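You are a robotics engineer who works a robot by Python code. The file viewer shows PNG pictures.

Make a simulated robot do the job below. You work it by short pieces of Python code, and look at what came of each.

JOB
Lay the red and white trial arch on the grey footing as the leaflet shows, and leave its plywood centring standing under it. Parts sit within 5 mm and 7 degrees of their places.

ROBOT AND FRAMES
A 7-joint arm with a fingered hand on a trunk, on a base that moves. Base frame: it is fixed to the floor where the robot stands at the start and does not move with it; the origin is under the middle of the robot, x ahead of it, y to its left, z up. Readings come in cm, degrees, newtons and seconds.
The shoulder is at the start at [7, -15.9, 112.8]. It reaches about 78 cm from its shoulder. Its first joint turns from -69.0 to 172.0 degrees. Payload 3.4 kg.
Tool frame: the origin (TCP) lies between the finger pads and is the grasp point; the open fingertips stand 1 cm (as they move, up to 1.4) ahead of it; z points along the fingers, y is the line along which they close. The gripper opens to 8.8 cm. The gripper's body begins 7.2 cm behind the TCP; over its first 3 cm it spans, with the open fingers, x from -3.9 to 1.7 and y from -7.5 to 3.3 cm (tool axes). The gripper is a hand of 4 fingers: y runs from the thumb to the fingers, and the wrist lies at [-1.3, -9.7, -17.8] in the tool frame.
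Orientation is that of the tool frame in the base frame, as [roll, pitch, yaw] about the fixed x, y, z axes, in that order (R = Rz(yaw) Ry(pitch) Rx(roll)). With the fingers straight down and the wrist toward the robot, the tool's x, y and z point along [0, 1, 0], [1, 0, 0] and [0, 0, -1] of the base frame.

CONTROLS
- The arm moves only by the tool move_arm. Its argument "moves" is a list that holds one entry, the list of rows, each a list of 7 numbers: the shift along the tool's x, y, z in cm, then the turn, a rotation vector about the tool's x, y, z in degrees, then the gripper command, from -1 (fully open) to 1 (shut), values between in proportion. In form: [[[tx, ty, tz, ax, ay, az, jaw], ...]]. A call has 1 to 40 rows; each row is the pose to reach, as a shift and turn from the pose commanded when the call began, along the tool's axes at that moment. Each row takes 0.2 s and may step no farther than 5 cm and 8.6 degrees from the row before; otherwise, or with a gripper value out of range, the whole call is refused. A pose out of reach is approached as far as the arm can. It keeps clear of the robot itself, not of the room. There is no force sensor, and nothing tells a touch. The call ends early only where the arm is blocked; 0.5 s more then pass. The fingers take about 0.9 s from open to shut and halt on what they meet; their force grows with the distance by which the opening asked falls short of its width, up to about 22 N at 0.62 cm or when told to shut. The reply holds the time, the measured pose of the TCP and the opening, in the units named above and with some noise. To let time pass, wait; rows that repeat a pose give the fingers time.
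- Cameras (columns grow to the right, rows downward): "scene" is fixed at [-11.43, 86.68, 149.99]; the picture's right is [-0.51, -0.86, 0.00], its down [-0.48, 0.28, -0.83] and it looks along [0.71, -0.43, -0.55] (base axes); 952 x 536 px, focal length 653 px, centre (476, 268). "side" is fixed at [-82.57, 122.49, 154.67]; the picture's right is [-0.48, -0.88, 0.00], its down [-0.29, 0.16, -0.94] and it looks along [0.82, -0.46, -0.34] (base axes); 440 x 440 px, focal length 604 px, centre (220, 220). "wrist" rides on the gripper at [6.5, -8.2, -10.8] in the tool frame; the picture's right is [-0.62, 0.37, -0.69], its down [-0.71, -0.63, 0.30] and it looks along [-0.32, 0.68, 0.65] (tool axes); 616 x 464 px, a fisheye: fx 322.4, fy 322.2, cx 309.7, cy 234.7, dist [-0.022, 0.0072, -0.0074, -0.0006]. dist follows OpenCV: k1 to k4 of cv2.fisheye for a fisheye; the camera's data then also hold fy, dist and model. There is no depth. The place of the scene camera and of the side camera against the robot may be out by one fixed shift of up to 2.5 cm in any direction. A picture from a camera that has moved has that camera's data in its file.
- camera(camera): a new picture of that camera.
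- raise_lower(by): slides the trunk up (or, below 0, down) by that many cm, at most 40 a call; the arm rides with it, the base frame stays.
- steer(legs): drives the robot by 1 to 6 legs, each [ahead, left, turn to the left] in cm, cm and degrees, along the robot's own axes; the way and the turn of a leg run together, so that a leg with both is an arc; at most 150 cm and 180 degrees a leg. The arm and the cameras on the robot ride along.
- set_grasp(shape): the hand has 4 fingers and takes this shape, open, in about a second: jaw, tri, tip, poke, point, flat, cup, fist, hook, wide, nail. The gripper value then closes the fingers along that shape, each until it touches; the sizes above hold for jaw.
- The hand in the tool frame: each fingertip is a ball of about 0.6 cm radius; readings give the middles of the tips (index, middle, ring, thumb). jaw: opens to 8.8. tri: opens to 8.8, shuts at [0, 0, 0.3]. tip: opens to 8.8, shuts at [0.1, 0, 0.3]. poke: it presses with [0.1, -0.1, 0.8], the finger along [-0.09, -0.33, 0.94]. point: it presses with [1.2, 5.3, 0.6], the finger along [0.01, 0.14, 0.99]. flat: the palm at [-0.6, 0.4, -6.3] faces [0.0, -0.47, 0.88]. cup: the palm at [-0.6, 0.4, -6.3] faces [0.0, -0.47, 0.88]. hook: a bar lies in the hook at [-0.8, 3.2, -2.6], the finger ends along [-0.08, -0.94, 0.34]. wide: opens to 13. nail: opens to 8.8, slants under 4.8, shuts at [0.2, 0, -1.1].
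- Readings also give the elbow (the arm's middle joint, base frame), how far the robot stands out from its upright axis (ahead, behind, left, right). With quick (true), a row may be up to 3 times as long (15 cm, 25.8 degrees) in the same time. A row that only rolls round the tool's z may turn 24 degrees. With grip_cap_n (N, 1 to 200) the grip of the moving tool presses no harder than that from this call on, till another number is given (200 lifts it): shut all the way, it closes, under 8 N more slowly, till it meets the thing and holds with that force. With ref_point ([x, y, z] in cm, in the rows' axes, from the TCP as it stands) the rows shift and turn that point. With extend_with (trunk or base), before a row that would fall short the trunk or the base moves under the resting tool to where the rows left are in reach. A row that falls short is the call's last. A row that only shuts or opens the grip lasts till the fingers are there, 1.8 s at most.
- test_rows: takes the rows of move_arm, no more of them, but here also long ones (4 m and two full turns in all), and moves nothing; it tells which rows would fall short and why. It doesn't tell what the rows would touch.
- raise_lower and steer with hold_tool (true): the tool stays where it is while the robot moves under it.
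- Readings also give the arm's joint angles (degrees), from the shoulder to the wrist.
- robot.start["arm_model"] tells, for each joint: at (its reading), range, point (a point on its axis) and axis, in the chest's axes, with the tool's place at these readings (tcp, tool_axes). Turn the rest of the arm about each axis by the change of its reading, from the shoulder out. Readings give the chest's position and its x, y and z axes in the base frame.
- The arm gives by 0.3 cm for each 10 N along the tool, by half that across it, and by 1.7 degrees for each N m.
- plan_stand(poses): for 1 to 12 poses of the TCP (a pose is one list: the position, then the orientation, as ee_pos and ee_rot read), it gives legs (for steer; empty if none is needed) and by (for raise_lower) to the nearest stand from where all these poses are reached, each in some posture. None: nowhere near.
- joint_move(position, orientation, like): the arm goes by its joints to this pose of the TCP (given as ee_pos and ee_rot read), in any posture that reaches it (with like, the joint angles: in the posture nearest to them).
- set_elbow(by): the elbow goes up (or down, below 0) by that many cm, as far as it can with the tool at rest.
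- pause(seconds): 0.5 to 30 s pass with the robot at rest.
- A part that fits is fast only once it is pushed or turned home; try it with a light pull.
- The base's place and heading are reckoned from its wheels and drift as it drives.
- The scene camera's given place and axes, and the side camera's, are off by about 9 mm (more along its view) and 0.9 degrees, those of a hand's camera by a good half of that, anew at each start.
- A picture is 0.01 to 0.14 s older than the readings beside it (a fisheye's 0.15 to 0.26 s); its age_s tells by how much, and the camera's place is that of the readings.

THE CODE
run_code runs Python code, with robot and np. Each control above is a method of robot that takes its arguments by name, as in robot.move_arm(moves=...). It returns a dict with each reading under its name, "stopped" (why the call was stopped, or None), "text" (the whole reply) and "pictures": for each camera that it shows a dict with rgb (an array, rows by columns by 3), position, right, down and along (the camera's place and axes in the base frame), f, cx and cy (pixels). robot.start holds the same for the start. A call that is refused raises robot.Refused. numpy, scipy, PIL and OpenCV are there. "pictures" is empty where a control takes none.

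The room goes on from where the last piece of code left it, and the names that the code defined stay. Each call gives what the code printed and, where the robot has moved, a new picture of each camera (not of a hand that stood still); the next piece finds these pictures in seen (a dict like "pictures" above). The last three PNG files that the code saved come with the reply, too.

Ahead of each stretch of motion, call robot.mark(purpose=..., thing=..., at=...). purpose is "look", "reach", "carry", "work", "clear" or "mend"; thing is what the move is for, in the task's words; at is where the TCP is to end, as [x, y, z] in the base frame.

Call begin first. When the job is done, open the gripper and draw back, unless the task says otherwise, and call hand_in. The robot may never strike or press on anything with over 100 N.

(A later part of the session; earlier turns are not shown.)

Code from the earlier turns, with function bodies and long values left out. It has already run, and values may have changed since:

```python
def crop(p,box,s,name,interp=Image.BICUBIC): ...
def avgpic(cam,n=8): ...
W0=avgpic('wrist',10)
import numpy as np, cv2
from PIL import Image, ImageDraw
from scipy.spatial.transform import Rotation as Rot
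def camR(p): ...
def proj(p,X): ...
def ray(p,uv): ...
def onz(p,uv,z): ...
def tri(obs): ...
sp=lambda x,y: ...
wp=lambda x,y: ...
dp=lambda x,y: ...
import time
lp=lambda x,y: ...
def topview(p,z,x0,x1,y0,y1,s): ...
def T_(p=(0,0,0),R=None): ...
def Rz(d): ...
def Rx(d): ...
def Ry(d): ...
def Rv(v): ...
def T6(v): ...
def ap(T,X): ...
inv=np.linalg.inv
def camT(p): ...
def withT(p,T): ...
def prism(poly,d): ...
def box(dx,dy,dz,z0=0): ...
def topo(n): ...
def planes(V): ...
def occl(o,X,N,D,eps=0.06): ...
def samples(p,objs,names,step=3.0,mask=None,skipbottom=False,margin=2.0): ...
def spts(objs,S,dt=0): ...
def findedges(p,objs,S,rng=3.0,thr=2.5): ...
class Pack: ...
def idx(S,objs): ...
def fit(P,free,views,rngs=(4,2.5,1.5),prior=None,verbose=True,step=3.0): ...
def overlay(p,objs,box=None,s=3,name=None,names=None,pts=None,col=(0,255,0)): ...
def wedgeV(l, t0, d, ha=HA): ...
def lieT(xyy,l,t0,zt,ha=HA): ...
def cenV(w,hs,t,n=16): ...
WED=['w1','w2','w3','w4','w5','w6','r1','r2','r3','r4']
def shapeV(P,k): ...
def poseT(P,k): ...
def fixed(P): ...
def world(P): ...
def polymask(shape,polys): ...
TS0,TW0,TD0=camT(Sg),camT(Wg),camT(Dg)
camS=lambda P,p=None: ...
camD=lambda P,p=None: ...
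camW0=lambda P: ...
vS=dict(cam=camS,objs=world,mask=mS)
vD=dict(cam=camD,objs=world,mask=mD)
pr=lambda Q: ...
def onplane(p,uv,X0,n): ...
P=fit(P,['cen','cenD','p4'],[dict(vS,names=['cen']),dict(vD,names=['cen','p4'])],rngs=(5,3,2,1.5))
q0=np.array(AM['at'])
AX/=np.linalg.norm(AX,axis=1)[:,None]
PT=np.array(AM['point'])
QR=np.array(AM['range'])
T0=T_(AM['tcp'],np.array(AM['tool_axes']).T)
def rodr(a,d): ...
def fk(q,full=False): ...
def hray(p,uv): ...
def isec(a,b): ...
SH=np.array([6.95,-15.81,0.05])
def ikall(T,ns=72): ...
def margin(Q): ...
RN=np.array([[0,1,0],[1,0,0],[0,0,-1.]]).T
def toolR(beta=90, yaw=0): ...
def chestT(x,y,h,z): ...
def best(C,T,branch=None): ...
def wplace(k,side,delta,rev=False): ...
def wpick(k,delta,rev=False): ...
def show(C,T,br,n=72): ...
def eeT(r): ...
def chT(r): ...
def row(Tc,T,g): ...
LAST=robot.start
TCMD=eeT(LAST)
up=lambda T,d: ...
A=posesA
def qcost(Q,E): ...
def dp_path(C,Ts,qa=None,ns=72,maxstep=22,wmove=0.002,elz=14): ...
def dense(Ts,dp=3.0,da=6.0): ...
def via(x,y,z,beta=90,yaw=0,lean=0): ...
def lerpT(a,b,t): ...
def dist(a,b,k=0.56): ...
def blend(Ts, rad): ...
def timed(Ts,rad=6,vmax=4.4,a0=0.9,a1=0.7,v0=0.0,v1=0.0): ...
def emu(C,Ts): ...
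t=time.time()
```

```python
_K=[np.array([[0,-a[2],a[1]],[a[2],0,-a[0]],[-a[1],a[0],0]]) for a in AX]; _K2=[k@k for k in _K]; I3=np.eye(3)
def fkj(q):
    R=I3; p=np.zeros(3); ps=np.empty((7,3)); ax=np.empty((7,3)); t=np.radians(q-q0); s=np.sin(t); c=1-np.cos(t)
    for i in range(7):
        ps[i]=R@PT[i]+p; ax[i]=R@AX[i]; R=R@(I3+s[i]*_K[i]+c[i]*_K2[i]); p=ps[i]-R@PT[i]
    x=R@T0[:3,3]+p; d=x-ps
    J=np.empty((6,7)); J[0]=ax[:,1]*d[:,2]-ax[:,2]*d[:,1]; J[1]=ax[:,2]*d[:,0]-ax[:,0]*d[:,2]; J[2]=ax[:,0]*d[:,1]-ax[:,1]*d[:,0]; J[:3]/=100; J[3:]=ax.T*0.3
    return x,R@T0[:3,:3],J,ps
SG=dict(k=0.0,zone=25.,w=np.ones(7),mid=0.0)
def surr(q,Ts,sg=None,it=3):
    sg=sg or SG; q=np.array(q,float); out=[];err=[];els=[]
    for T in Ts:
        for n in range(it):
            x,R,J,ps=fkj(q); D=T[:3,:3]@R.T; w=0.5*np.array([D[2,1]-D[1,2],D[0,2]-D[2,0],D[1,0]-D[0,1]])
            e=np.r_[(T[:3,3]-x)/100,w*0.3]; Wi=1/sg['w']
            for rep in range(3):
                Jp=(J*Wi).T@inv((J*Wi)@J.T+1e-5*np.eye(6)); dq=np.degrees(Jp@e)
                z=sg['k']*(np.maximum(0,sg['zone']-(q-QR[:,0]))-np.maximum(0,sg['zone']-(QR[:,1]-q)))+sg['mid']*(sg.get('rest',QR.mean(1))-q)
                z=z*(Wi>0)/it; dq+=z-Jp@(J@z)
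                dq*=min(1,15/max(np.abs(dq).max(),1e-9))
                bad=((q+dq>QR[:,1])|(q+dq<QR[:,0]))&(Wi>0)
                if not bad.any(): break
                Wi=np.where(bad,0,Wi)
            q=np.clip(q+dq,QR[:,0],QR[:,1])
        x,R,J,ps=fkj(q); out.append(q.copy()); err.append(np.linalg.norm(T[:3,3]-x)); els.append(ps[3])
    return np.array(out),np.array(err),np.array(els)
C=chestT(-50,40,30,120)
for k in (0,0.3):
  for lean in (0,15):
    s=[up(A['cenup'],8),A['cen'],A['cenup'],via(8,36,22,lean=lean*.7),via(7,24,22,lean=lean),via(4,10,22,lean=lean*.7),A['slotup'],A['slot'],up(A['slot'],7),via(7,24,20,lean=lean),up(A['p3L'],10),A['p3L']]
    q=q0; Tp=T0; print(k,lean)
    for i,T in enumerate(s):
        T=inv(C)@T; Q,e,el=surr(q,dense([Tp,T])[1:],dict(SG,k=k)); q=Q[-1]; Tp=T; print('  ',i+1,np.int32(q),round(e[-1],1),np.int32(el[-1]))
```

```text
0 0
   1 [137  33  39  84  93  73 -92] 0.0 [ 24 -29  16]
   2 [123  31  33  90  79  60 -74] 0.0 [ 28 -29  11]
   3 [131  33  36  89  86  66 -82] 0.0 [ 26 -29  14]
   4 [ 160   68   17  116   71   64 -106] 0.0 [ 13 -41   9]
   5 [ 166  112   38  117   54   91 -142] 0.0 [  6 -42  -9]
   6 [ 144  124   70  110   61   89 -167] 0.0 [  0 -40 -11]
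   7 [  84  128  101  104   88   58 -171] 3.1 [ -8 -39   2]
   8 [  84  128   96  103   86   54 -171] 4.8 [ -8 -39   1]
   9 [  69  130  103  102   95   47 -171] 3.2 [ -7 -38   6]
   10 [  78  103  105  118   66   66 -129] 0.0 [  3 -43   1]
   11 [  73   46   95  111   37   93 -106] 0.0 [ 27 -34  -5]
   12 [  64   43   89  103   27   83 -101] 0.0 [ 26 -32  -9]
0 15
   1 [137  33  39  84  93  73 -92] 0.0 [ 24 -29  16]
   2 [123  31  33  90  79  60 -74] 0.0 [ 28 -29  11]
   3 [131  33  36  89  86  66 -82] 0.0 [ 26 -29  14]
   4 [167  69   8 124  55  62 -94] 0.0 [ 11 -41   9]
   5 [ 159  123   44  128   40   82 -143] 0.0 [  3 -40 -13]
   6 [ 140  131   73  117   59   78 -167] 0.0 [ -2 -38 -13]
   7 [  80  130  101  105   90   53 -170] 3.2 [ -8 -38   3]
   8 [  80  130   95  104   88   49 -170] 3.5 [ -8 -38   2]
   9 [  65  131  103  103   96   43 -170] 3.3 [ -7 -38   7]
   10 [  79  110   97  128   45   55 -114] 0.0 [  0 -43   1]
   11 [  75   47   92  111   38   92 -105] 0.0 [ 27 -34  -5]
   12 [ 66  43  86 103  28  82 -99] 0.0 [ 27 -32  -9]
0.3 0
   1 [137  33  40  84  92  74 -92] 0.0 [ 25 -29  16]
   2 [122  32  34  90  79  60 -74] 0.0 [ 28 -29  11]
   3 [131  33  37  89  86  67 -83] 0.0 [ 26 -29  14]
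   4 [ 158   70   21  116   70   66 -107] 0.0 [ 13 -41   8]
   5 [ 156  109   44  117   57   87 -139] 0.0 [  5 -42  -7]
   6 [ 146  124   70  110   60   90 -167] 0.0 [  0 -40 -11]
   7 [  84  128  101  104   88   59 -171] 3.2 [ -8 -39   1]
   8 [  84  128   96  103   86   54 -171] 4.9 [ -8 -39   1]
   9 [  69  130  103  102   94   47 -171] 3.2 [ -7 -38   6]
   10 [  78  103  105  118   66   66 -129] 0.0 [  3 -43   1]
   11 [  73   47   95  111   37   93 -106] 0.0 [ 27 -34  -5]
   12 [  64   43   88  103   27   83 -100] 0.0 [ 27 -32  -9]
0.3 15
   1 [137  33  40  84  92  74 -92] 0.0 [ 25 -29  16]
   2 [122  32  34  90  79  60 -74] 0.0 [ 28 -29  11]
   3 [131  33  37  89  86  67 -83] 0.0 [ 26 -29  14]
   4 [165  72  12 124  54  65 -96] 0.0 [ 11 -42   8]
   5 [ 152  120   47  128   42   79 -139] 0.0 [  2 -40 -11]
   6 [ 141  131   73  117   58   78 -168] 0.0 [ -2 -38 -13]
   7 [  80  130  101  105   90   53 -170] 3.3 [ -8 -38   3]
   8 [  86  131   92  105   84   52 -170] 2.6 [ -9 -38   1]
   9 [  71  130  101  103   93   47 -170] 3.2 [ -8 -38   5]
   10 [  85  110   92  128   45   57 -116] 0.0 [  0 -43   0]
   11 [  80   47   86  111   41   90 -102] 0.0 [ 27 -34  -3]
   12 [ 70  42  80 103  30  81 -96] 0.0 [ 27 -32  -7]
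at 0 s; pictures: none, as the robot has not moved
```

```python
lib3='''
from scipy.interpolate import BSpline
def u2R(u):
    b=np.radians(90-u[...,3]); y=np.radians(u[...,4]); l=np.radians(-u[...,5])
    cb,sb,cy,sy,cl,sl=np.cos(b),np.sin(b),np.cos(y),np.sin(y),np.cos(l),np.sin(l)
    R=np.stack([cy*cl,cy*sl*sb-sy*cb,cy*sl*cb+sy*sb, sy*cl,sy*sl*sb+cy*cb,sy*sl*cb-cy*sb, -sl,cl*sb,cl*cb],-1).reshape(u.shape[:-1]+(3,3))
    return R@RN
def u2T(u): u=np.asarray(u,float); return T_(u[:3],u2R(u))
def T2u(T,near=0):
    y,l,b=Rot.from_matrix(T[:3,:3]@RN.T).as_euler('ZYX',degrees=True); y=(y-near+180)%360-180+near
    return np.r_[T[:3,3],90-b,y,-l]
def fkb(q):
    n=len(q); R=np.broadcast_to(I3,(n,3,3)); p=np.zeros((n,3)); ps=np.empty((n,7,3)); ax=np.empty((n,7,3)); t=np.radians(q-q0); s=np.sin(t); c=1-np.cos(t)
    for i in range(7):
        ps[:,i]=R@PT[i]+p; ax[:,i]=R@AX[i]; R=R@(I3+s[:,i,None,None]*_K[i]+c[:,i,None,None]*_K2[i]); p=ps[:,i]-R@PT[i]
    x=R@T0[:3,3]+p
    J=np.concatenate([np.cross(ax,x[:,None]-ps)/100,ax*0.3],2).transpose(0,2,1)
    return x,R@T0[:3,:3],J,ps
def surrb(qs,X,Rm,sg=None):
    # X (n,m,3), Rm (n,m,3,3) in chest axes
    sg=sg or SG; n,m=X.shape[:2]; q=np.tile(qs,(n,1)).astype(float); Q=np.empty((n,m,7)); ER=np.empty((n,m)); PS=np.empty((n,m,7,3)); Wi=1/sg['w']
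    x,R,J,ps=fkb(q)
    for j in range(m):
        for it in range(2):
            D=Rm[:,j]@R.transpose(0,2,1); w=0.5*np.stack([D[:,2,1]-D[:,1,2],D[:,0,2]-D[:,2,0],D[:,1,0]-D[:,0,1]],1)
            e=np.concatenate([(X[:,j]-x)/100,w*0.3],1); JW=J*Wi; Mx=JW@J.transpose(0,2,1)+1e-5*np.eye(6)
            z=(sg['k']*(np.maximum(0,sg['zone']-(q-QR[:,0]))-np.maximum(0,sg['zone']-(QR[:,1]-q)))+sg['mid']*(sg.get('rest',QR.mean(1))-q))/2
            rhs=np.degrees(e)-(J@z[...,None])[...,0]
            dq=z+(JW.transpose(0,2,1)@np.linalg.solve(Mx,rhs[...,None]))[...,0]
            q=q+dq*np.minimum(1,20/np.maximum(np.abs(dq).max(1),1e-9))[:,None]
            x,R,J,ps=fkb(q)
        Q[:,j]=q; ER[:,j]=np.linalg.norm(X[:,j]-x,axis=1); PS[:,j]=ps
    return Q,ER,PS
def handS(w):   # spheres (x,y,z,r) in the tool frame for an opening w
    h=w/2+0.6; S=[]
    for x0,x1 in ((0.5,0.8),(-0.9,-1.0),(-2.3,-2.8)):
        S+=[(x0,h,0.6,0.7),((x0+x1)/2,max(h+0.2,3.6),-1.9,1.1),(x1,max(h-1.2,3.4),-4.3,1.2),(x1,1.8,-6.9,1.3)]
    S+=[(0,-h,0.6,0.7),(0,-h-0.3,-1.4,1.0),(0,-(h+4.8)/2,-3.8,1.2),(0,-4.4,-6.3,1.7),(0.1,-1.5,-8.6,1.8),(-2.3,-1.5,-8.6,1.8),(-1.26,-5.5,-12,3.5),(-1.26,-9.7,-17.8,5.0),(7.0,-9.1,-11.7,2.3),(4,-8.5,-13,1.5)]
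    return np.array(S,float)
def edgeS(V,step=2.7):
    F,E=topo(len(V)//2); out=list(V)
    for i,j,_,_ in E:
        n=int(np.linalg.norm(V[i]-V[j])/step)
        out+=[V[i]+(V[j]-V[i])*t for t in np.arange(1,n+1)/(n+1)]
    return np.c_[np.array(out),np.zeros(len(out))]
def obst(objs):
    O=[]
    for k,V in objs.items():
        N,D=planes(V); O.append((k,N.astype(np.float32),D.astype(np.float32),V.min(0),V.max(0)))
    return O
def clear(Pt,r,O,cap=4.0,who=False):
    sh=Pt.shape[:-1]; F=Pt.reshape(-1,3).astype(np.float32); rr=np.broadcast_to(r,sh).reshape(-1).astype(np.float32); d=np.full(len(F),cap,np.float32); wh=np.full(len(F),-1)
    x,y,z=F[:,0].copy(),F[:,1].copy(),F[:,2].copy(); m=rr+cap
    for n,(k,N,D,lo,hi) in enumerate(O):
        i=np.nonzero((z-m<hi[2])&(y+m>lo[1])&(y-m<hi[1])&(x+m>lo[0])&(x-m<hi[0]))[0]
        if len(i):
            s=F[i]@N.T-D; dd=s.max(1)
            if len(N)==6: dd=np.where(dd>0,np.sqrt((np.maximum(s,0)**2).sum(1)),dd)
            dd=dd-rr[i]; b=dd<d[i]; d[i[b]]=dd[b]; wh[i[b]]=n
    return (d.reshape(sh),wh.reshape(sh)) if who else d.reshape(sh)
def armS(PS):
    s,e,w=PS[...,1,:],PS[...,3,:],PS[...,5,:]
    return np.stack([(s+e)/2,e,e*.75+w*.25,e*.5+w*.5,e*.25+w*.75],-2),np.array([5.5,6.5,5.5,5,4.5])
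def basis(nc,m):
    kn=np.r_[0,0,np.linspace(0,1,nc-1),1,1]; return BSpline(kn,np.eye(nc),2)(np.linspace(0,1,m))
def steplen(U):
    d=np.diff(U,axis=-2); return np.linalg.norm(d[...,:3],axis=-1),np.linalg.norm(d[...,3:],axis=-1)
def resample(U,m):
    a,b=steplen(U); s=np.concatenate([np.zeros((len(U),1)),np.cumsum(np.hypot(a,0.56*b)+1e-6,1)],1); out=np.empty((len(U),m,6))
    for i in range(len(U)):
        t=np.interp(np.linspace(0,s[i,-1],m),s[i],np.arange(U.shape[1])); j=np.minimum(t.astype(int),U.shape[1]-2); f=(t-j)[:,None]; out[i]=U[i,j]*(1-f)+U[i,j+1]*f
    return out,s[:,-1]
def postcost(Q):
    m=np.minimum(Q-QR[:,0],QR[:,1]-Q); m[...,3]=np.minimum(QR[3,1]-Q[...,3]+4,(Q[...,3]-18)*0.8)
    return np.exp(np.minimum(-(m-8)/6,4)).sum(-1)
def bodyd(Pc,r):   # clearance of spheres from the trunk, chest axes
    d=np.maximum(np.abs(Pc[...,:2]-BODY[:2])-BODY[2:4],0); return np.linalg.norm(d,axis=-1)-r
BODY=np.array([-2.,1.,12.,10.])
def evalpath(U,C,qs,O,S,tail=None,qgoal=None,want=2.0,skip=(0,0),detail=False,leanmax=35):
    n=len(U); m=U.shape[1]
    UU=U if tail is None else np.concatenate([U,np.broadcast_to(tail,(n,)+tail.shape)],1)
    R=u2R(UU); Ci=inv(C); Q,ER,PS=surrb(qs,ap(Ci,UU[...,:3]),Ci[:3,:3]@R)
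    Pt=U[:,:,None,:3]+np.einsum('nmij,sj->nmsi',R[:,:m],S[:,:3]); d=clear(Pt,S[:,3],O).min(2)
    Ac,ar=armS(PS); da=clear(ap(C,Ac),ar,O,cap=6).min(2)
    db=np.minimum(bodyd(Ac[...,1:,:],ar[1:]).min(2),bodyd(PS[...,5,:],5.))
    # wanted clearance fades in from the two ends
    d0=np.linalg.norm(U[...,:3]-U[:,:1,:3],axis=-1); d1=np.linalg.norm(U[...,:3]-U[:,-1:,:3],axis=-1)
    wn=np.minimum(want,np.minimum(np.minimum(d[:,:1],want)-0.1+0.3*np.maximum(d0-skip[0],0),np.minimum(d[:,-1:],want)-0.1+0.3*np.maximum(d1-skip[1],0)))
    dq=np.abs(np.diff(Q,axis=1)).max(2)
    c=dict(col=25*(np.maximum(0,wn-d)**2).sum(1),arm=10*(np.maximum(0,4-da)**2).sum(1),body=3*(np.maximum(0,3-db)**2).sum(1),err=50*(np.maximum(ER-0.1,0)**2).sum(1),
       lim=40*postcost(Q).mean(1),end=12*postcost(Q[:,-1])+12*postcost(Q[:,m-1]),jv=0.15*(np.maximum(dq-10,0)**2).sum(1)+0.02*np.abs(np.diff(Q,axis=1)).sum((1,2)),
       bend=1.0*((np.diff(U[...,:3],2,axis=1)**2).sum((1,2))+0.2*(np.diff(U[...,3:],2,axis=1)**2).sum((1,2))),
       lean=0.05*(np.maximum(np.abs(U[...,5])-leanmax,0)**2).sum(1))
    if qgoal is not None: c['goal']=0.01*((Q[:,-1]-qgoal)**2).sum(1)
    if detail: return c,Q,d,da,db,PS
    return sum(c.values())
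def plan(C,qs,head,foot,O,S,nv=2,init=None,tail=None,qgoal=None,want=2.0,skip=(0,0),pop=60,gens=22,seed=0,sig=(4,4,4,12,15,10),m=None,verbose=True,leanmax=35):
    head=np.array(head,float); foot=np.array(foot,float); rs=np.random.RandomState(seed)
    mu=np.array(init,float) if init is not None else np.array([head[-1]+(foot[0]-head[-1])*t for t in np.arange(1,nv+1)/(nv+1)]); nv=len(mu)
    B=basis(len(head)+nv+len(foot),120)
    def curve(V): return B@np.concatenate([np.broadcast_to(head,(len(V),)+head.shape),V,np.broadcast_to(foot,(len(V),)+foot.shape)],1)
    m=m or int(np.clip(resample(curve(mu[None]),5)[1][0]*1.2/3.0,14,56))
    x=mu.ravel(); Cov=np.diag(np.tile(np.array(sig,float),nv)**2); bestc,bx=1e18,x; ne=max(6,pop//5); wt=np.log(ne+.5)-np.log(np.arange(1,ne+1)); wt/=wt.sum()
    for g in range(gens):
        Z=rs.multivariate_normal(x,Cov,pop); Z[0]=x; Z[1]=bx
        U,L=resample(curve(Z.reshape(pop,nv,6)),m); c=L+evalpath(U,C,qs,O,S,tail,qgoal,want,skip,leanmax=leanmax); i=np.argsort(c)[:ne]
        if c[i[0]]<bestc: bestc,bx=c[i[0]],Z[i[0]].copy()
        dz=Z[i]-x; Cov=0.68*Cov+0.32*(dz.T*wt)@dz; x=wt@Z[i]
    V=bx.reshape(1,nv,6); U,L=resample(curve(V),m); c,Q,d,da,db,PS=evalpath(U,C,qs,O,S,tail,qgoal,want,skip,True,leanmax)
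    out=dict(cost=bestc,V=V[0],curve=curve(V)[0],U=U[0],Q=Q[0],qend=Q[0,m-1],qtail=Q[0,-1],L=L[0],d=d[0],da=da[0],db=db[0],terms={k:round(float(v[0]),1) for k,v in c.items()})
    if verbose: pinfo(out)
    return out
def pinfo(o):
    print('cost %.0f L %.0f'%(o['cost'],o['L']),o['terms'],'margin %.0f'%margin(o['Q']).min(),'arm %.1f body %.1f'%(o['da'].min(),o['db'].min()),'qend',np.int32(o['qtail']))
'''
open('lib3.py','w').write(lib3); exec(lib3)
def room(P):
    zt=-P['ft'][2]; o={'table':box(61,120,8,zt-8)+[10.8,0,0]}
    o['leaf']=np.array([[18.5,y,zt] for y in (33.8,)]+[[33.7,33.8,25],[35,33.8,24.6],[35,33.8,zt]]+[[18.5,-8.4,zt],[33.7,-8.4,25],[35,-8.4,24.6],[35,-8.4,zt]],float)
    for n,(x,y) in dict(postNL=(-16.5,66.5),postNR=(-16.5,-67),postFL=(38,66.5),postFR=(38,-67)).items(): o[n]=box(9,9,200,-80)+[x,y,0]
    return o
def env(P,without=()):
    o={**world(P),**room(P)}; return obst({k:v for k,v in o.items() if k not in without})
def addz(u,dz): u=np.array(u,float); u[2]+=dz; return u
Gcen=T_((0,0,16.15),toolR())   # tool in the part's frame
Scen=np.vstack([handS(3),edgeS(ap(inv(Gcen),cenV(*P['cenD'],n=4)),4.5)])
t=time.time()
for st in [(-50,40,30,120),(-47,43.5,15,120)]:
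    C=chestT(*st); a=np.array([12.5,49,14.2,90,-18.6,0]); b=np.array([0,0,19.5,90,0,0.])
    Q,e,el=surr(q0,dense([T0,inv(C)@u2T(addz(a,12)),inv(C)@u2T(a)])[1:]); print(Q[-1])
    for init in ([[9,35,22,90,-12,0],[5,15,22,90,-5,0]],[[3,35,22,90,-20,20],[3,15,22,70,20,20]],[[12,35,22,110,-20,0],[12,15,22,70,20,0]]):
        o=plan(C,Q[-1],[a,addz(a,2),addz(a,4.5)],[addz(b,2.5),b],env(P,['cen']),Scen,init=init,tail=np.array([addz(b,-3.3)])); print(np.int32(o['V']).tolist())
print(time.time()-t)
```

```text
[123.2   31.75  33.23  90.16  80.06  59.96 -74.02]
cost 209 L 78 {'col': 0.8, 'arm': 0.0, 'body': 0.0, 'err': 0.4, 'lim': 30.9, 'end': 32.9, 'jv': 32.2, 'bend': 33.5, 'lean': 0.0} margin 4 arm 6.0 body 15.3 qend [ 164   37  -76  101   73  -35 -109]
[[6, 26, 20, 111, -11, 32], [16, 21, 16, 109, 13, 0]]
cost 240 L 118 {'col': 0.0, 'arm': 0.0, 'body': 0.0, 'err': 0.8, 'lim': 25.8, 'end': 18.3, 'jv': 44.2, 'bend': 32.8, 'lean': 0.0} margin 5 arm 6.0 body 18.1 qend [ 160   36  -76  101   77  -38 -110]
[[7, 32, 15, 89, 84, 26], [4, 2, 20, 62, 28, 17]]
cost 599 L 111 {'col': 0.3, 'arm': 0.0, 'body': 0.0, 'err': 0.0, 'lim': 67.4, 'end': 383.8, 'jv': 12.7, 'bend': 24.2, 'lean': 0.0} margin -9 arm 6.0 body 20.7 qend [  93  131   87  101   88   53 -180]
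[[19, 54, 25, 63, 1, -7], [23, 45, 23, 10, -6, 4]]
[121.28  17.32  38.72  90.2   82.26  57.37 -73.8 ]
cost 130 L 66 {'col': 0.0, 'arm': 0.0, 'body': 0.0, 'err': 0.0, 'lim': 12.9, 'end': 11.2, 'jv': 19.0, 'bend': 20.5, 'lean': 0.0} margin 6 arm 6.0 body 15.2 qend [ 157   34  -58  100   69  -32 -107]
[[11, 31, 15, 88, 13, 15], [11, 8, 19, 95, 2, 1]]
cost 110 L 70 {'col': 0.0, 'arm': 0.0, 'body': 0.0, 'err': 0.0, 'lim': 7.4, 'end': 9.8, 'jv': 13.2, 'bend': 9.5, 'lean': 0.0} margin 11 arm 6.0 body 14.9 qend [ 156   33  -59  100   70  -33 -107]
[[13, 41, 16, 92, 3, 18], [12, 10, 18, 105, 12, 0]]
cost 116 L 68 {'col': 0.0, 'arm': 0.0, 'body': 0.0, 'err': 0.0, 'lim': 14.2, 'end': 9.6, 'jv': 16.5, 'bend': 7.2, 'lean': 0.0} margin 4 arm 6.0 body 15.9 qend [ 156   33  -59  100   70  -33 -107]
[[13, 40, 20, 86, -2, 15], [12, 12, 18, 97, 19, 8]]
11.927175045013428
at 0 s; pictures: none, as the robot has not moved
```

```python
def mplan(C,qs,head,foot,O,S,inits=None,tries=3,good=None,verbose=True,**kw):
    h=np.array(head[-1],float); f=np.array(foot[0],float); outs=[]
    if inits is None: inits=[[h+(f-h)*t for t in (1/3,2/3)]]
    for s in range(tries):
        I=np.array(inits[s%len(inits)],float).copy()
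        if s>=len(inits): I+=np.random.RandomState(s).randn(*I.shape)*[3,3,2,12,15,8]+[3,0,0,0,0,8]
        o=plan(C,qs,head,foot,O,S,init=I,seed=s,verbose=False,**kw); outs.append(o)
        if good is not None and o['cost']-o['L']<good: break
    outs.sort(key=lambda o:o['cost']); mplan.all=outs
    if verbose: pinfo(outs[0])
    return outs[0]
def Gblock(beta,sx=0.4,h=0.2,tipz=0.7):
    R=toolR(beta); return T_(np.array([0,0,h])+R@np.array([sx,0,-tipz]),R)
GL=Gblock(105,0.6,0.1); GR=Gblock(80,0.3,0.35)
PY=11.28; PH=2.92
def pierT(side,n): return T_((0,PY if side=='L' else -PY,PH*(n+.5)))
P['q2']=np.array([25,43,0.])
def line(a,b,n=4): return np.array([np.array(a)+(np.array(b)-np.array(a))*t for t in np.arange(1,n+1)/n])
def simA(st,order,verbose=False):
    C=chestT(*st); Pq=dict(P); a=np.array([12.5,49,14.2,90,-18.6,0]); b=np.array([0,0,19.5,90,0,0.]); costs=[]
    q=surr(q0,dense([T0,inv(C)@u2T(addz(a,12)),inv(C)@u2T(a)])[1:])[0][-1]
    kw=dict(tries=3,good=45,verbose=verbose,gens=16,pop=50)
    o=mplan(C,q,[a,addz(a,2),addz(a,4.5)],[addz(b,2.5),b],env(Pq,['cen']),Scen,inits=[[[13,40,20,88,0,15],[12,12,20,100,12,5]]],tail=line(b,addz(b,-3.3),1),**kw)
    q=o['qtail']; u=addz(b,-3.3); Pq['cen']=np.zeros(6); costs.append(o['cost']-o['L'])
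    for k,side,n in order:
        G=GL if side=='L' else GR; g=T2u(poseT(Pq,k)@G); pl=T2u(pierT(side,n)@G)
        o=mplan(C,q,[u,addz(u,2),addz(u,4.5)],[addz(g,7),addz(g,5)],env(Pq),handS(7.4),tail=line(addz(g,5),g,2),**kw); q=o['qtail']; costs.append(o['cost']-o['L'])
        S=np.vstack([handS(5.5),edgeS(ap(inv(G),shapeV(Pq,k)))])
        o=mplan(C,q,[g,addz(g,2),addz(g,4)],[addz(pl,4)+[0,np.sign(pl[1]),0,0,0,0],addz(pl,1.5)],env(Pq,[k]),S,tail=line(addz(pl,1.5),pl,1),**kw); q=o['qtail']; costs.append(o['cost']-o['L'])
        u=pl; Pq[k]=np.r_[pierT(side,n)[:3,3],0,0,0]
    return np.int32(costs)
t=time.time()
for st in [(-47,43.5,15,120),(-50,40,30,120),(-46,41,15,113)]:
    print(st,simA(st,[('p3','L',0),('p4','R',0),('q1','L',1),('q2','R',1)]),time.time()-t)
```

```text
(-47, 43.5, 15, 120) [43 30 27 36 37 35 34 32 35] 9.911486625671387
(-50, 40, 30, 120) [44 21 35 31 31 52 37 28 29] 21.101900815963745
(-46, 41, 15, 113) [112  34  40  46  59  39  51  39 140] 43.00191855430603
at 0 s; pictures: none, as the robot has not moved
```

```python
print([ (k,v) for k,v in W0['r'].items()])
ps=[robot.camera(camera='wrist')['pictures']['wrist'] for i in range(4)]
print([np.r_[p['position'],p['along']].round(4).tolist() for p in ps])
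TCAM=inv(eeT(robot.start))@camT(W0); print(TCAM)
LOG=[]; VIEWS=[]
T_WB=(TW0@T6(P['cW0']))@inv(camT(W0)); print(T_WB, Rot.from_matrix(T_WB[:3,:3]).as_euler('ZYX',degrees=True))
def flat(T,about):
    y=Rot.from_matrix(T[:3,:3]).as_euler('ZYX',degrees=True)[0]; R=Rz(y); return T_(ap(T,about)-R@about,R)
T_WB=flat(T_WB,np.array([62,20,85.])); print(T_WB)
def brief(r): print('t',r['clock'],'pos',r['ee_pos'],'rot',r['ee_rot'],'w',r['gripper_width'],'q',r['joint angles'],'stopped',r['stopped'])
STA=(-48.4,42,22,120.3)
robot.mark(purpose='reach',thing='plywood centring',at=[float(v) for v in ap(inv(T_WB),[12.5,49,14.2])])
LAST=robot.raise_lower(by=7.5); print(LAST['text'])
```

```text
[('stopped', None), ('text', 'taken'), ('taken', '')]
[[37.4, 10.5, 127.24, 0.6841, -0.3232, -0.654], [37.4, 10.5, 127.24, 0.6841, -0.3232, -0.654], [37.4, 10.5, 127.24, 0.6841, -0.3232, -0.654], [37.4, 10.5, 127.24, 0.6841, -0.3232, -0.654]]
[[ -0.62  -0.72  -0.32   6.43]
 [  0.37  -0.63   0.68  -8.19]
 [ -0.69   0.31   0.65 -10.75]
 [  0.     0.     0.     1.  ]]
[[  0.97   0.25   0.01 -69.07]
 [ -0.25   0.97  -0.   -13.15]
 [ -0.01   0.     1.   -84.51]
 [  0.     0.     0.     1.  ]] [-14.41   0.44   0.15]
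[[  0.97   0.25   0.   -68.49]
 [ -0.25   0.97   0.   -13.52]
 [  0.     0.     1.   -84.94]
 [  0.     0.     0.     1.  ]]
clock: 1.5
ee_pos: [45.44, 4.0, 123.91]
ee_rot: [-179.9, 0.0, 89.9]
gripper_width: 8.78
shape: jaw
fingertips: [[0.49, 4.92, 0.19], [-0.99, 5.01, 0.25], [-2.27, 4.94, 0.06], [-0.02, -4.98, 0.18]]
joint angles: [147.8, 20.6, 66.1, 101.8, 106.7, 70.9, -105.8]
elbow: [22.4, -22.92, 142.76]
trunk travel left (down, up): [-82.5, 1.5]
robot x, y, heading: [0.02, -0.27, 0.1]
stands out: [52.0, 22.5, 22.1, 29.9]
chest position: [-0.07, -0.12, 120.13]
chest axes: [[1.0, 0.0, -0.0005], [0.0, 1.0, 0.0007], [0.0005, -0.0007, 1.0]]
at 1 s; pictures: scene, wrist, side
```

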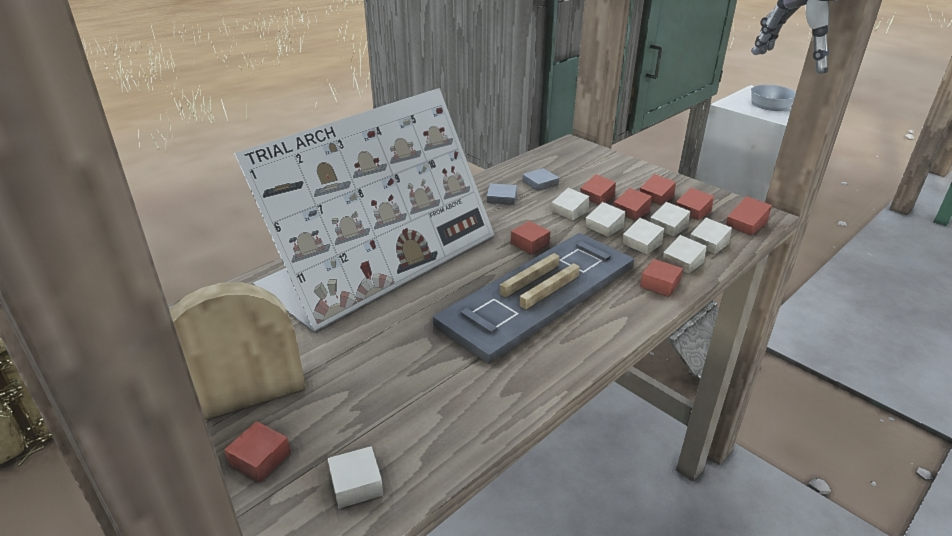

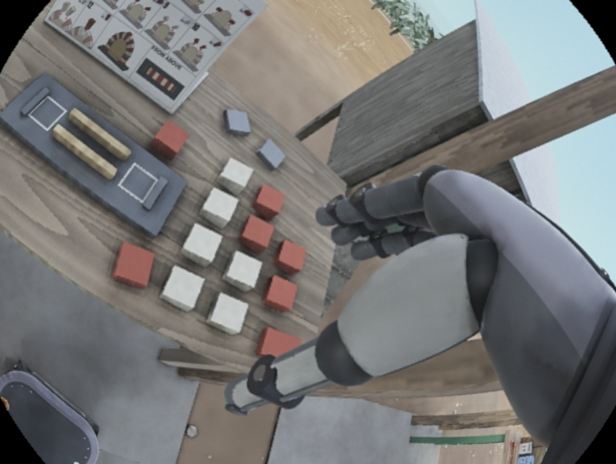

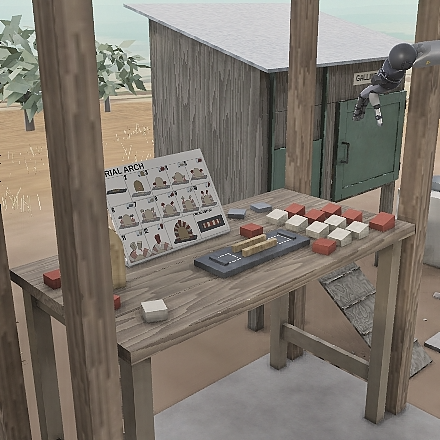

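```python
W1=avgpic('wrist',6); print(W1['position'],W1['along'],W1['right'], W0['position'],W0['along'],W0['right'])
print(inv(eeT(LAST))@camT(W1))
TCMD=T_((45.52,4.04,123.97),RN)
CA=chestT(*STA); Tg=T_((0,0,120.25))@inv(CA)@u2T([10,47,27,90,-14,0]); print(Tg)
Ts,_=timed([TCMD,Tg]); print(len(Ts))
qs=np.array(LAST['joint angles']); print('predicted',surr(qs,[inv(chT(LAST))@T for T in Ts])[0][-1])
g=-0.6
r=robot.move_arm(moves=[[row(TCMD,T,-1+(g+1)*(i+1)/len(Ts)) for i,T in enumerate(Ts)]])
LOG.append((qs,[inv(chT(LAST))@T for T in Ts],np.array(r['joint angles']))); LAST=r; TCMD=Tg; print(r['text'])
W2=avgpic('wrist',6); print(inv(eeT(LAST))@camT(W2)); print(inv(TCMD)@camT(W2))
```

```text
[ 37.41  10.44 134.69] [ 0.68 -0.32 -0.65] [ 0.37 -0.62  0.69] [ 37.4   10.5  127.24] [ 0.68 -0.32 -0.65] [ 0.37 -0.62  0.69]
[[ -0.62  -0.72  -0.32   6.43]
 [  0.37  -0.63   0.68  -8.06]
 [ -0.69   0.31   0.65 -10.77]
 [  0.     0.     0.     1.  ]]
[[  0.59   0.81   0.    56.02]
 [  0.81  -0.59   0.   -17.24]
 [  0.     0.    -1.   111.95]
 [  0.     0.     0.     1.  ]]
12
predicted [138.87  32.8   41.12  98.11  89.47  67.75 -88.79]
clock: 5.0
ee_pos: [56.05, -17.15, 112.01]
ee_rot: [-179.7, -0.2, 54.0]
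gripper_width: 7.2
shape: jaw
fingertips: [[0.54, 4.07, 0.43], [-0.94, 4.06, 0.25], [-2.37, 4.22, -0.03], [-0.03, -4.14, 0.37]]
joint angles: [138.8, 33.2, 41.6, 98.7, 89.3, 68.0, -88.4]
elbow: [24.81, -29.74, 137.14]
joints allow a turn about the tool's z of: [100.0, -60.0]
trunk travel left (down, up): [-82.5, 1.5]
robot x, y, heading: [0.02, -0.27, 0.1]
stands out: [60.9, 22.5, 22.1, 37.4]
chest position: [-0.05, -0.17, 120.12]
chest axes: [[1.0, 0.0, -0.0006], [0.0, 1.0, 0.0011], [0.0006, -0.0011, 1.0]]
[[ -0.62  -0.71  -0.32   6.34]
 [  0.37  -0.63   0.68  -8.27]
 [ -0.69   0.31   0.65 -10.73]
 [  0.     0.     0.     1.  ]]
[[ -0.62  -0.71  -0.32   6.4 ]
 [  0.37  -0.63   0.68  -8.24]
 [ -0.69   0.3    0.66 -10.86]
 [  0.     0.     0.     1.  ]]
at 5 s; pictures: scene, wrist, side
```

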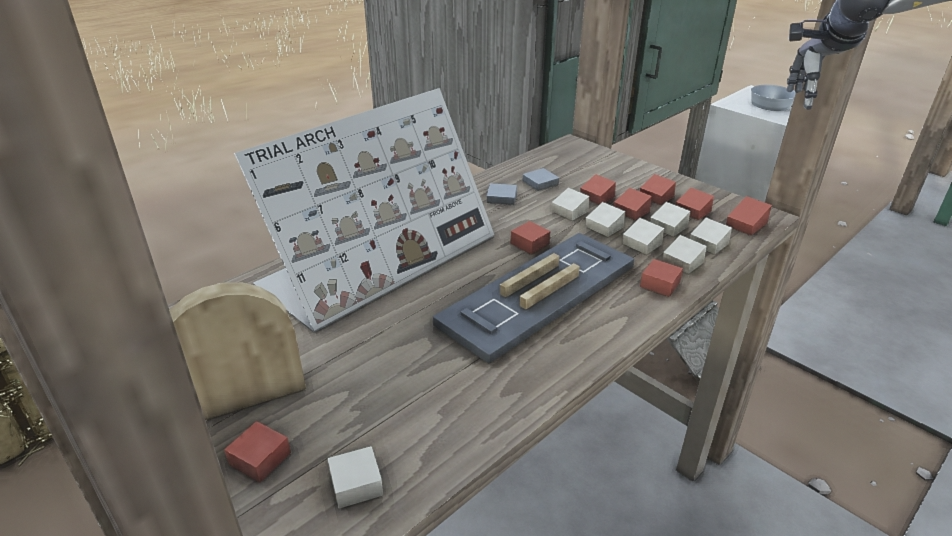

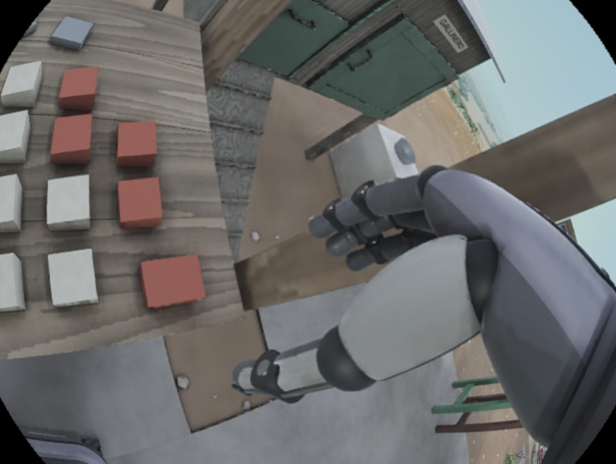

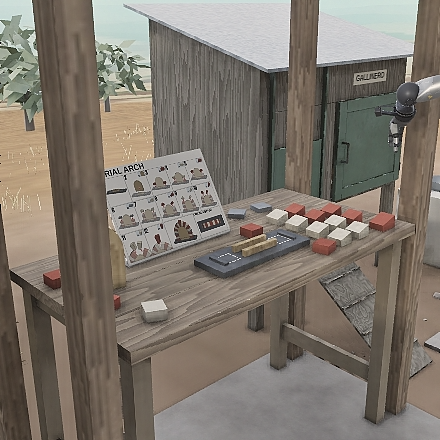

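```python
TCAM=T_((6.43,-8.18,-10.78),(inv(T_((0,0,0),Rot.from_euler('xyz',[180,0,89.93],degrees=True).as_matrix()))@camT(W0))[:3,:3])
def handmask(tips,grow=0):
    m=polymask((464,616),[[(420,165),(450,162),(540,205),(616,270),(616,464),(530,464),(485,385),(478,335),(420,372),(350,395),(325,385),(312,355),(325,320),(370,268),(400,248),(400,200)]]).astype(np.uint8)
    p=withT(W0,TCAM@T6(P.get('mount',np.zeros(6)))); u=proj(p,np.array(tips))
    ip=lambda a:tuple(int(x) for x in a)
    for i,(k,b) in enumerate(zip([(362,196),(372,218),(385,240)],[(432,186),(430,215),(420,245)])):
        kk=0.45*np.array(k)+0.55*(u[i]+[38,-22]); cv2.line(m,ip(u[i]),ip(kk),1,30+grow); cv2.line(m,ip(kk),ip(b),1,44+grow)
    kk=u[3]*0.75+0.25*np.array([340,358]); cv2.line(m,ip(u[3]),ip(kk),1,40+grow); cv2.line(m,ip(kk),(340,358),1,56+grow)
    return m>0
def TWB(P,s): v=P['wb%d'%s]; return T_(v[:3],Rz(v[3]))
P['mount']=np.zeros(6); P['wb0']=np.r_[T_WB[:3,3],-14.41]
def wview(p,s,tips,objs=world,ek=None,**kw):
    return dict(cam=(lambda Q:withT(p,TWB(Q,s)@camT(p)@T6(Q['mount'])@(T6(Q[ek]) if ek else np.eye(4)))),objs=objs,mask=handmask(tips),p=p,ek=ek,**kw)
for i in range(3): P['e%d'%i]=np.zeros(6)
tips0=robot.start['fingertips']
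V0=[wview(W0,0,tips0,ek='e0'),wview(W1,0,tips0,ek='e1'),wview(W2,0,LAST['fingertips'],ek='e2')]
PARTS=WED+['key','p1','p2','p3','p4','q1','g1','g2','cen']
P=fit(P,['e0','e1','e2'],V0,rngs=(8,5,3,2))
for i in range(3): print(P['e%d'%i])
def prior0(Q): return np.r_[Q['cS']*0.1,Q['cD']*0.1,Q['mount'][:3]*0.5/0.4,Q['mount'][3:]*0.5/0.4,np.concatenate([Q['e%d'%i]*0.5/np.array([.02,.02,.02,.03,.03,.03]) for i in range(3)])]
P=fit(P,[k for k in PARTS if k not in('cen','p4')]+['ft','kerb','bat','pier','imp','wed','keyd','cS','cD','mount','wb0','e0','e1','e2'],[vS,vD]+V0,rngs=(2,1.5),prior=prior0)
for k in ['ft','kerb','bat','pier','imp','wed','keyd','cS','cD','mount','wb0','e0','e1','e2','w1','w4','r3']: print(k,P[k],fit.sd[k])
p=withT(W2,TCAM@T6(P['mount'])); im=Image.fromarray((W2['rgb']*(1-0.3*V0[2]['mask'][...,None]*np.array([0,1,1]))).astype(np.uint8)).resize((616*2,464*2)); d=ImageDraw.Draw(im)
for tpt in LAST['fingertips']:
    u=proj(p,tpt)*2; rr=0.6/np.linalg.norm(np.array(tpt)-p['position'])*322*2; d.ellipse([u[0]-rr,u[1]-rr,u[0]+rr,u[1]+rr],outline=(0,255,0))
im.save('a.png')
```

```text
fit [(1004, 0.12), (926, 0.13), (622, 0.23)]
[ 0.3  -0.18  0.15 -0.22 -0.41 -0.04]
[ 0.31 -0.2   0.18 -0.12 -0.48  0.03]
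[ 0.37 -0.04  0.48 -0.21 -0.81 -0.14]
fit [(1213, 0.13), (476, 0.13), (996, 0.13), (921, 0.14), (606, 0.14)]
ft [12.95 37.74  1.87] [0.02 0.03 0.02]
kerb [ 6.94  1.43  0.8  14.76] [0.06 0.02 0.02 0.01]
bat [ 1.4  13.84  2.2   2.27] [0.01 0.05 0.01 0.01]
pier [5.46 5.47 2.9 ] [0.02 0.02 0.02]
imp [6.   5.96 1.73] [0.04 0.04 0.04]
wed [5.43 2.28 5.5 ] [0.01 0.02 0.01]
keyd [7.2  2.22 5.42] [0.02 0.04 0.03]
cS [ 0.01 -0.81  0.15 -0.45  0.02 -0.03] [0.1  0.07 0.06 0.04 0.05 0.03]
cD [-0.44 -0.73 -0.59  0.05  0.34  0.58] [0.28 0.19 0.21 0.06 0.09 0.04]
mount [ 0.19 -0.06  0.21  0.06 -0.2  -0.06] [0.31 0.15 0.31 0.23 0.11 0.23]
wb0 [-68.6  -13.12 -84.96 -14.64] [0.17 0.11 0.4  0.34]
e0 [ 0.02  0.01  0.   -0.04  0.03 -0.01] [0.02 0.02 0.02 0.02 0.02 0.02]
e1 [-0.   -0.02 -0.01  0.04 -0.02  0.03] [0.02 0.02 0.02 0.02 0.02 0.02]
e2 [-0.01  0.01  0.01 -0.   -0.01 -0.02] [0.02 0.02 0.02 0.03 0.03 0.03]
w1 [ 14.99 -26.8   -0.24] [0.04 0.03 0.45]
w4 [-11.99 -26.75  -0.06] [0.02 0.03 0.34]
r3 [  5.97 -45.72  -0.13] [0.04 0.04 0.48]
at 5 s; pictures: a.png
```

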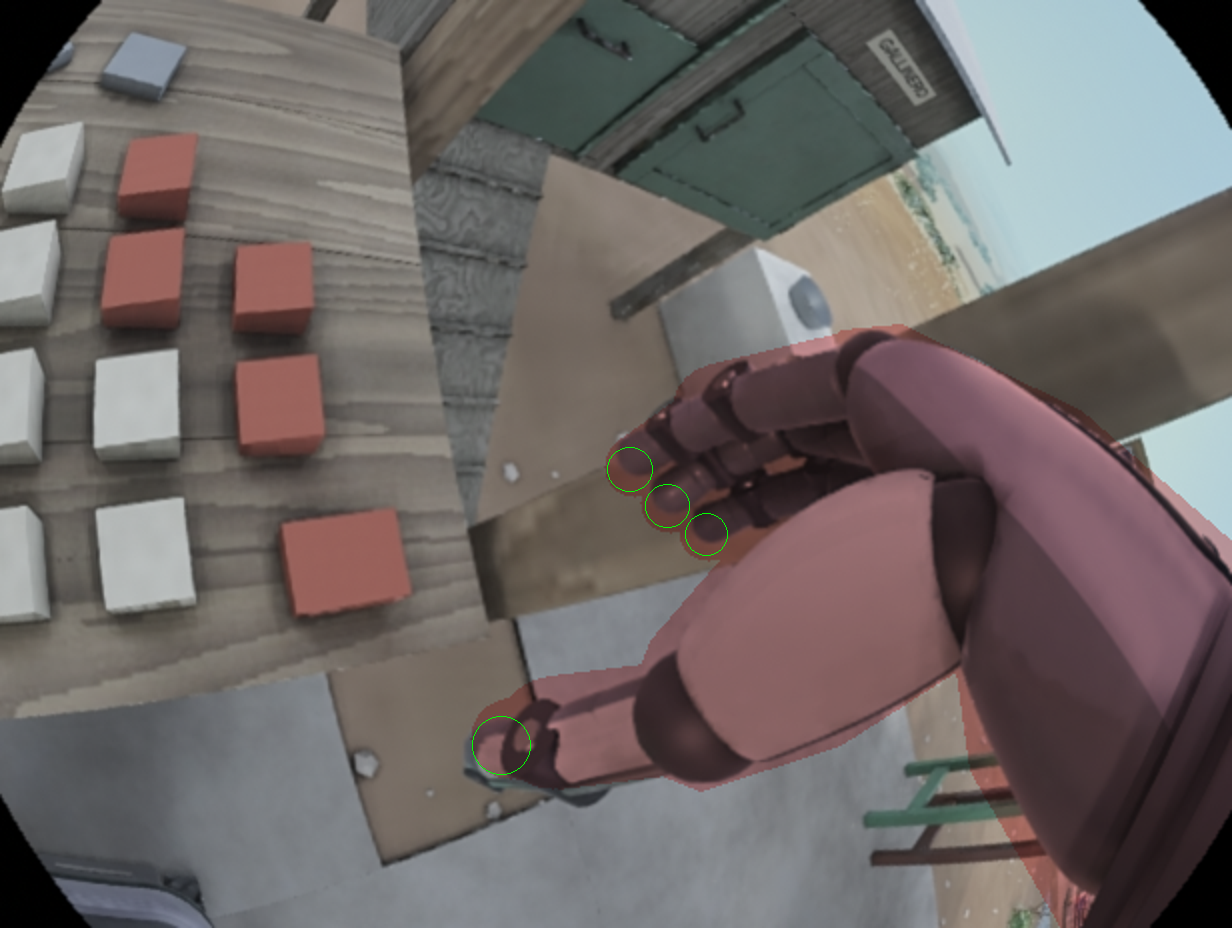

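```python
def base_in_W(TW,r):
    x,y,h=r['robot x, y, heading']; T=TW@T_((x,y,0),Rz(h)); return np.array([T[0,3],T[1,3],np.degrees(np.arctan2(T[1,0],T[0,0]))])
def leg(cur,tgt):
    d=(Rz(-cur[2])@np.r_[np.array(tgt[:2])-cur[:2],0])[:2]; th=np.radians(tgt[2]-cur[2])
    if abs(th)>1e-4:
        V=np.array([[np.sin(th),-(1-np.cos(th))],[1-np.cos(th),np.sin(th)]])/th; d=np.linalg.solve(V,d)
    return [float(d[0]),float(d[1]),float(tgt[2]-cur[2])]
cur=base_in_W(TWB(P,0),LAST); lg=leg(cur,(-54,17,22)); print(cur,lg)
LAST=robot.steer(legs=[lg]); print(LAST['text']); print(base_in_W(TWB(P,0),LAST))
```

```text
[-68.65 -13.39 -14.54] [16.877725316673295, 29.87181635359652, 36.54068573928208]
clock: 7.5
ee_pos: [61.71, 53.22, 112.08]
ee_rot: [179.8, 0.0, 90.8]
gripper_width: 7.2
shape: jaw
fingertips: [[0.54, 4.07, 0.43], [-0.94, 4.06, 0.25], [-2.37, 4.22, -0.03], [-0.03, -4.14, 0.37]]
joint angles: [139.3, 33.2, 41.5, 99.2, 89.0, 68.3, -88.0]
elbow: [44.14, 23.95, 137.12]
trunk travel left (down, up): [-82.5, 1.5]
robot x, y, heading: [6.6, 32.96, 36.8]
stands out: [61.0, 25.1, 26.3, 37.0]
chest position: [6.92, 33.29, 120.32]
chest axes: [[0.7997, 0.6004, -0.0031], [-0.6004, 0.7997, -0.0015], [0.0016, 0.0031, 1.0]]
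[-53.88  17.1   22.16]
at 8 s; pictures: scene, wrist, side
```

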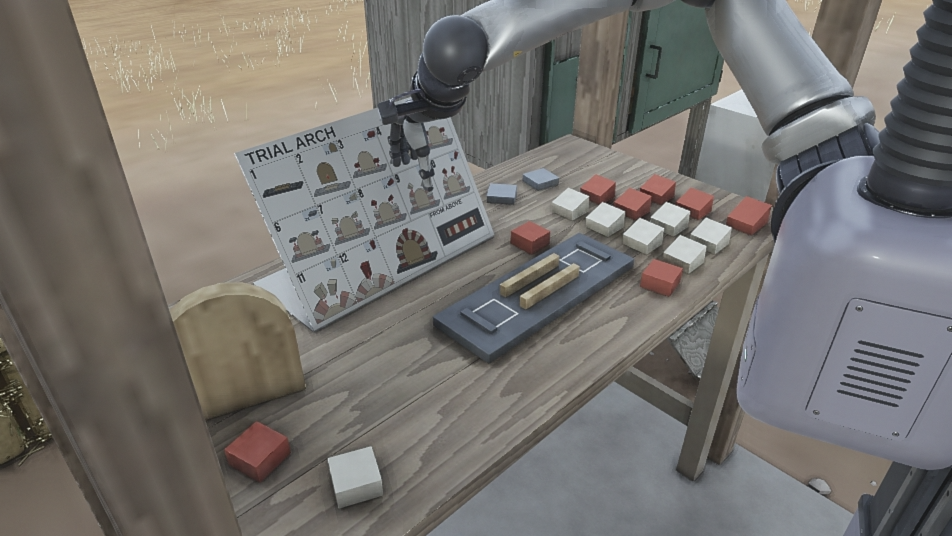

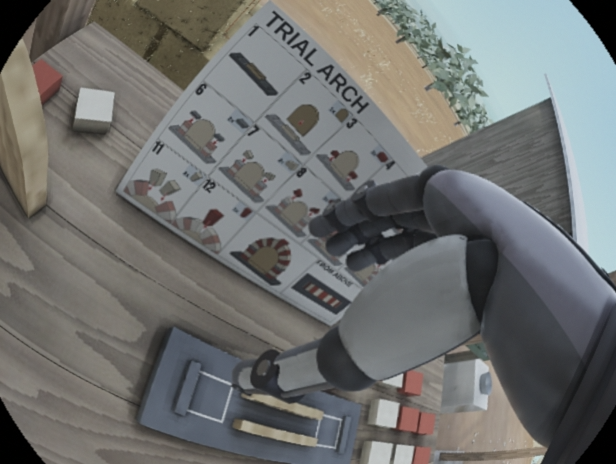

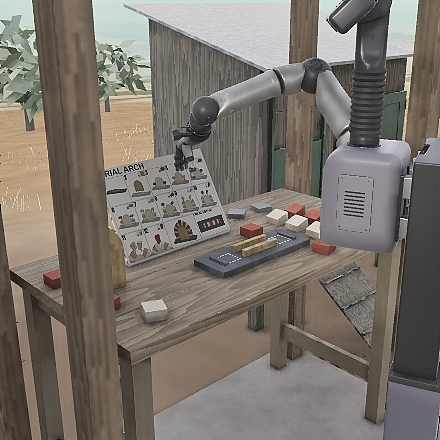

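```python
W3=avgpic('wrist',6); S3=avgpic('scene',4); D3=avgpic('side',4)
P['wb1']=P['wb0'].copy(); P['e3']=np.zeros(6)
v3=wview(W3,1,LAST['fingertips'],ek='e3')
P=fit(P,['wb1'],[v3],rngs=(8,5,3,2)); print(P['wb1'])
cw=v3['cam'](P); X=onz(cw,[(79,88),(114,92),(110,120),(74,118)],1.0); d=X[1]-X[0]+X[2]-X[3]; print(X,X.mean(0),np.degrees(np.arctan2(d[1],d[0])))
P['q2']=np.r_[X.mean(0)[:2],(np.degrees(np.arctan2(d[1],d[0]))+45)%90-45]; PARTS.append('q2')
P=fit(P,['wb1','q2','e3'],[v3],rngs=(3,2,1.5),prior=lambda Q:Q['e3']*0.5/0.05); print(P['wb1'],P['q2'],P['e3'],base_in_W(TWB(P,1),LAST))
overlay(v3['cam'](P),world(P),None,2.5,'a.png')
# leaflet, rectified, from the hand camera
cw=v3['cam'](P); O_=np.array([33.85,33.6,24.59]); ex=np.array([0,-41.6,0]); ey=np.array([18.9-33.85,0,-1.9-24.59])
uu,vv=np.meshgrid(np.linspace(0,1,1500),np.linspace(0,1,1080)); uv=proj(cw,O_+uu[...,None]*ex+vv[...,None]*ey)-.5
Image.fromarray(cv2.remap(W3['rgb'],uv[...,0].astype(np.float32),uv[...,1].astype(np.float32),cv2.INTER_LANCZOS4)).save('b.png')
Cw=TWB(P,1)@chT(LAST)
for a,b in [((739,395),(322,238)),((800,185),(331,155)),((868,195),(349,143))]:
    X,e=tri([(camS(P),np.array(a,float)),(camD(P),np.array(b,float))]); print(ap(inv(Cw),X),e)
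```

```text
fit [(562, 0.26)]
[-69.27 -13.01 -85.03 -14.97]
[[25.95 47.77  1.  ]
 [29.29 43.33  1.  ]
 [24.97 40.49  1.  ]
 [21.64 44.65  1.  ]] [25.47 44.06  1.  ] -52.23000357741799
fit [(612, 0.22)]
[-69.23 -13.13 -84.88 -14.93] [25.58 43.96 34.89] [ 0.   -0.    0.   -0.02 -0.15  0.05] [-54.36  17.02  21.87]
[ 12.12   2.9  -12.92] [array([ 0.2, -0.1]), array([-0.1,  0. ])]
[12.21 -3.13  4.92] [array([-7.1,  7.5]), array([ 2.2, -3. ])]
[7.75 2.   8.2 ] [array([ 1.3, -1.3]), array([-0.3,  0.5])]
at 8 s; pictures: a.png, b.png
```

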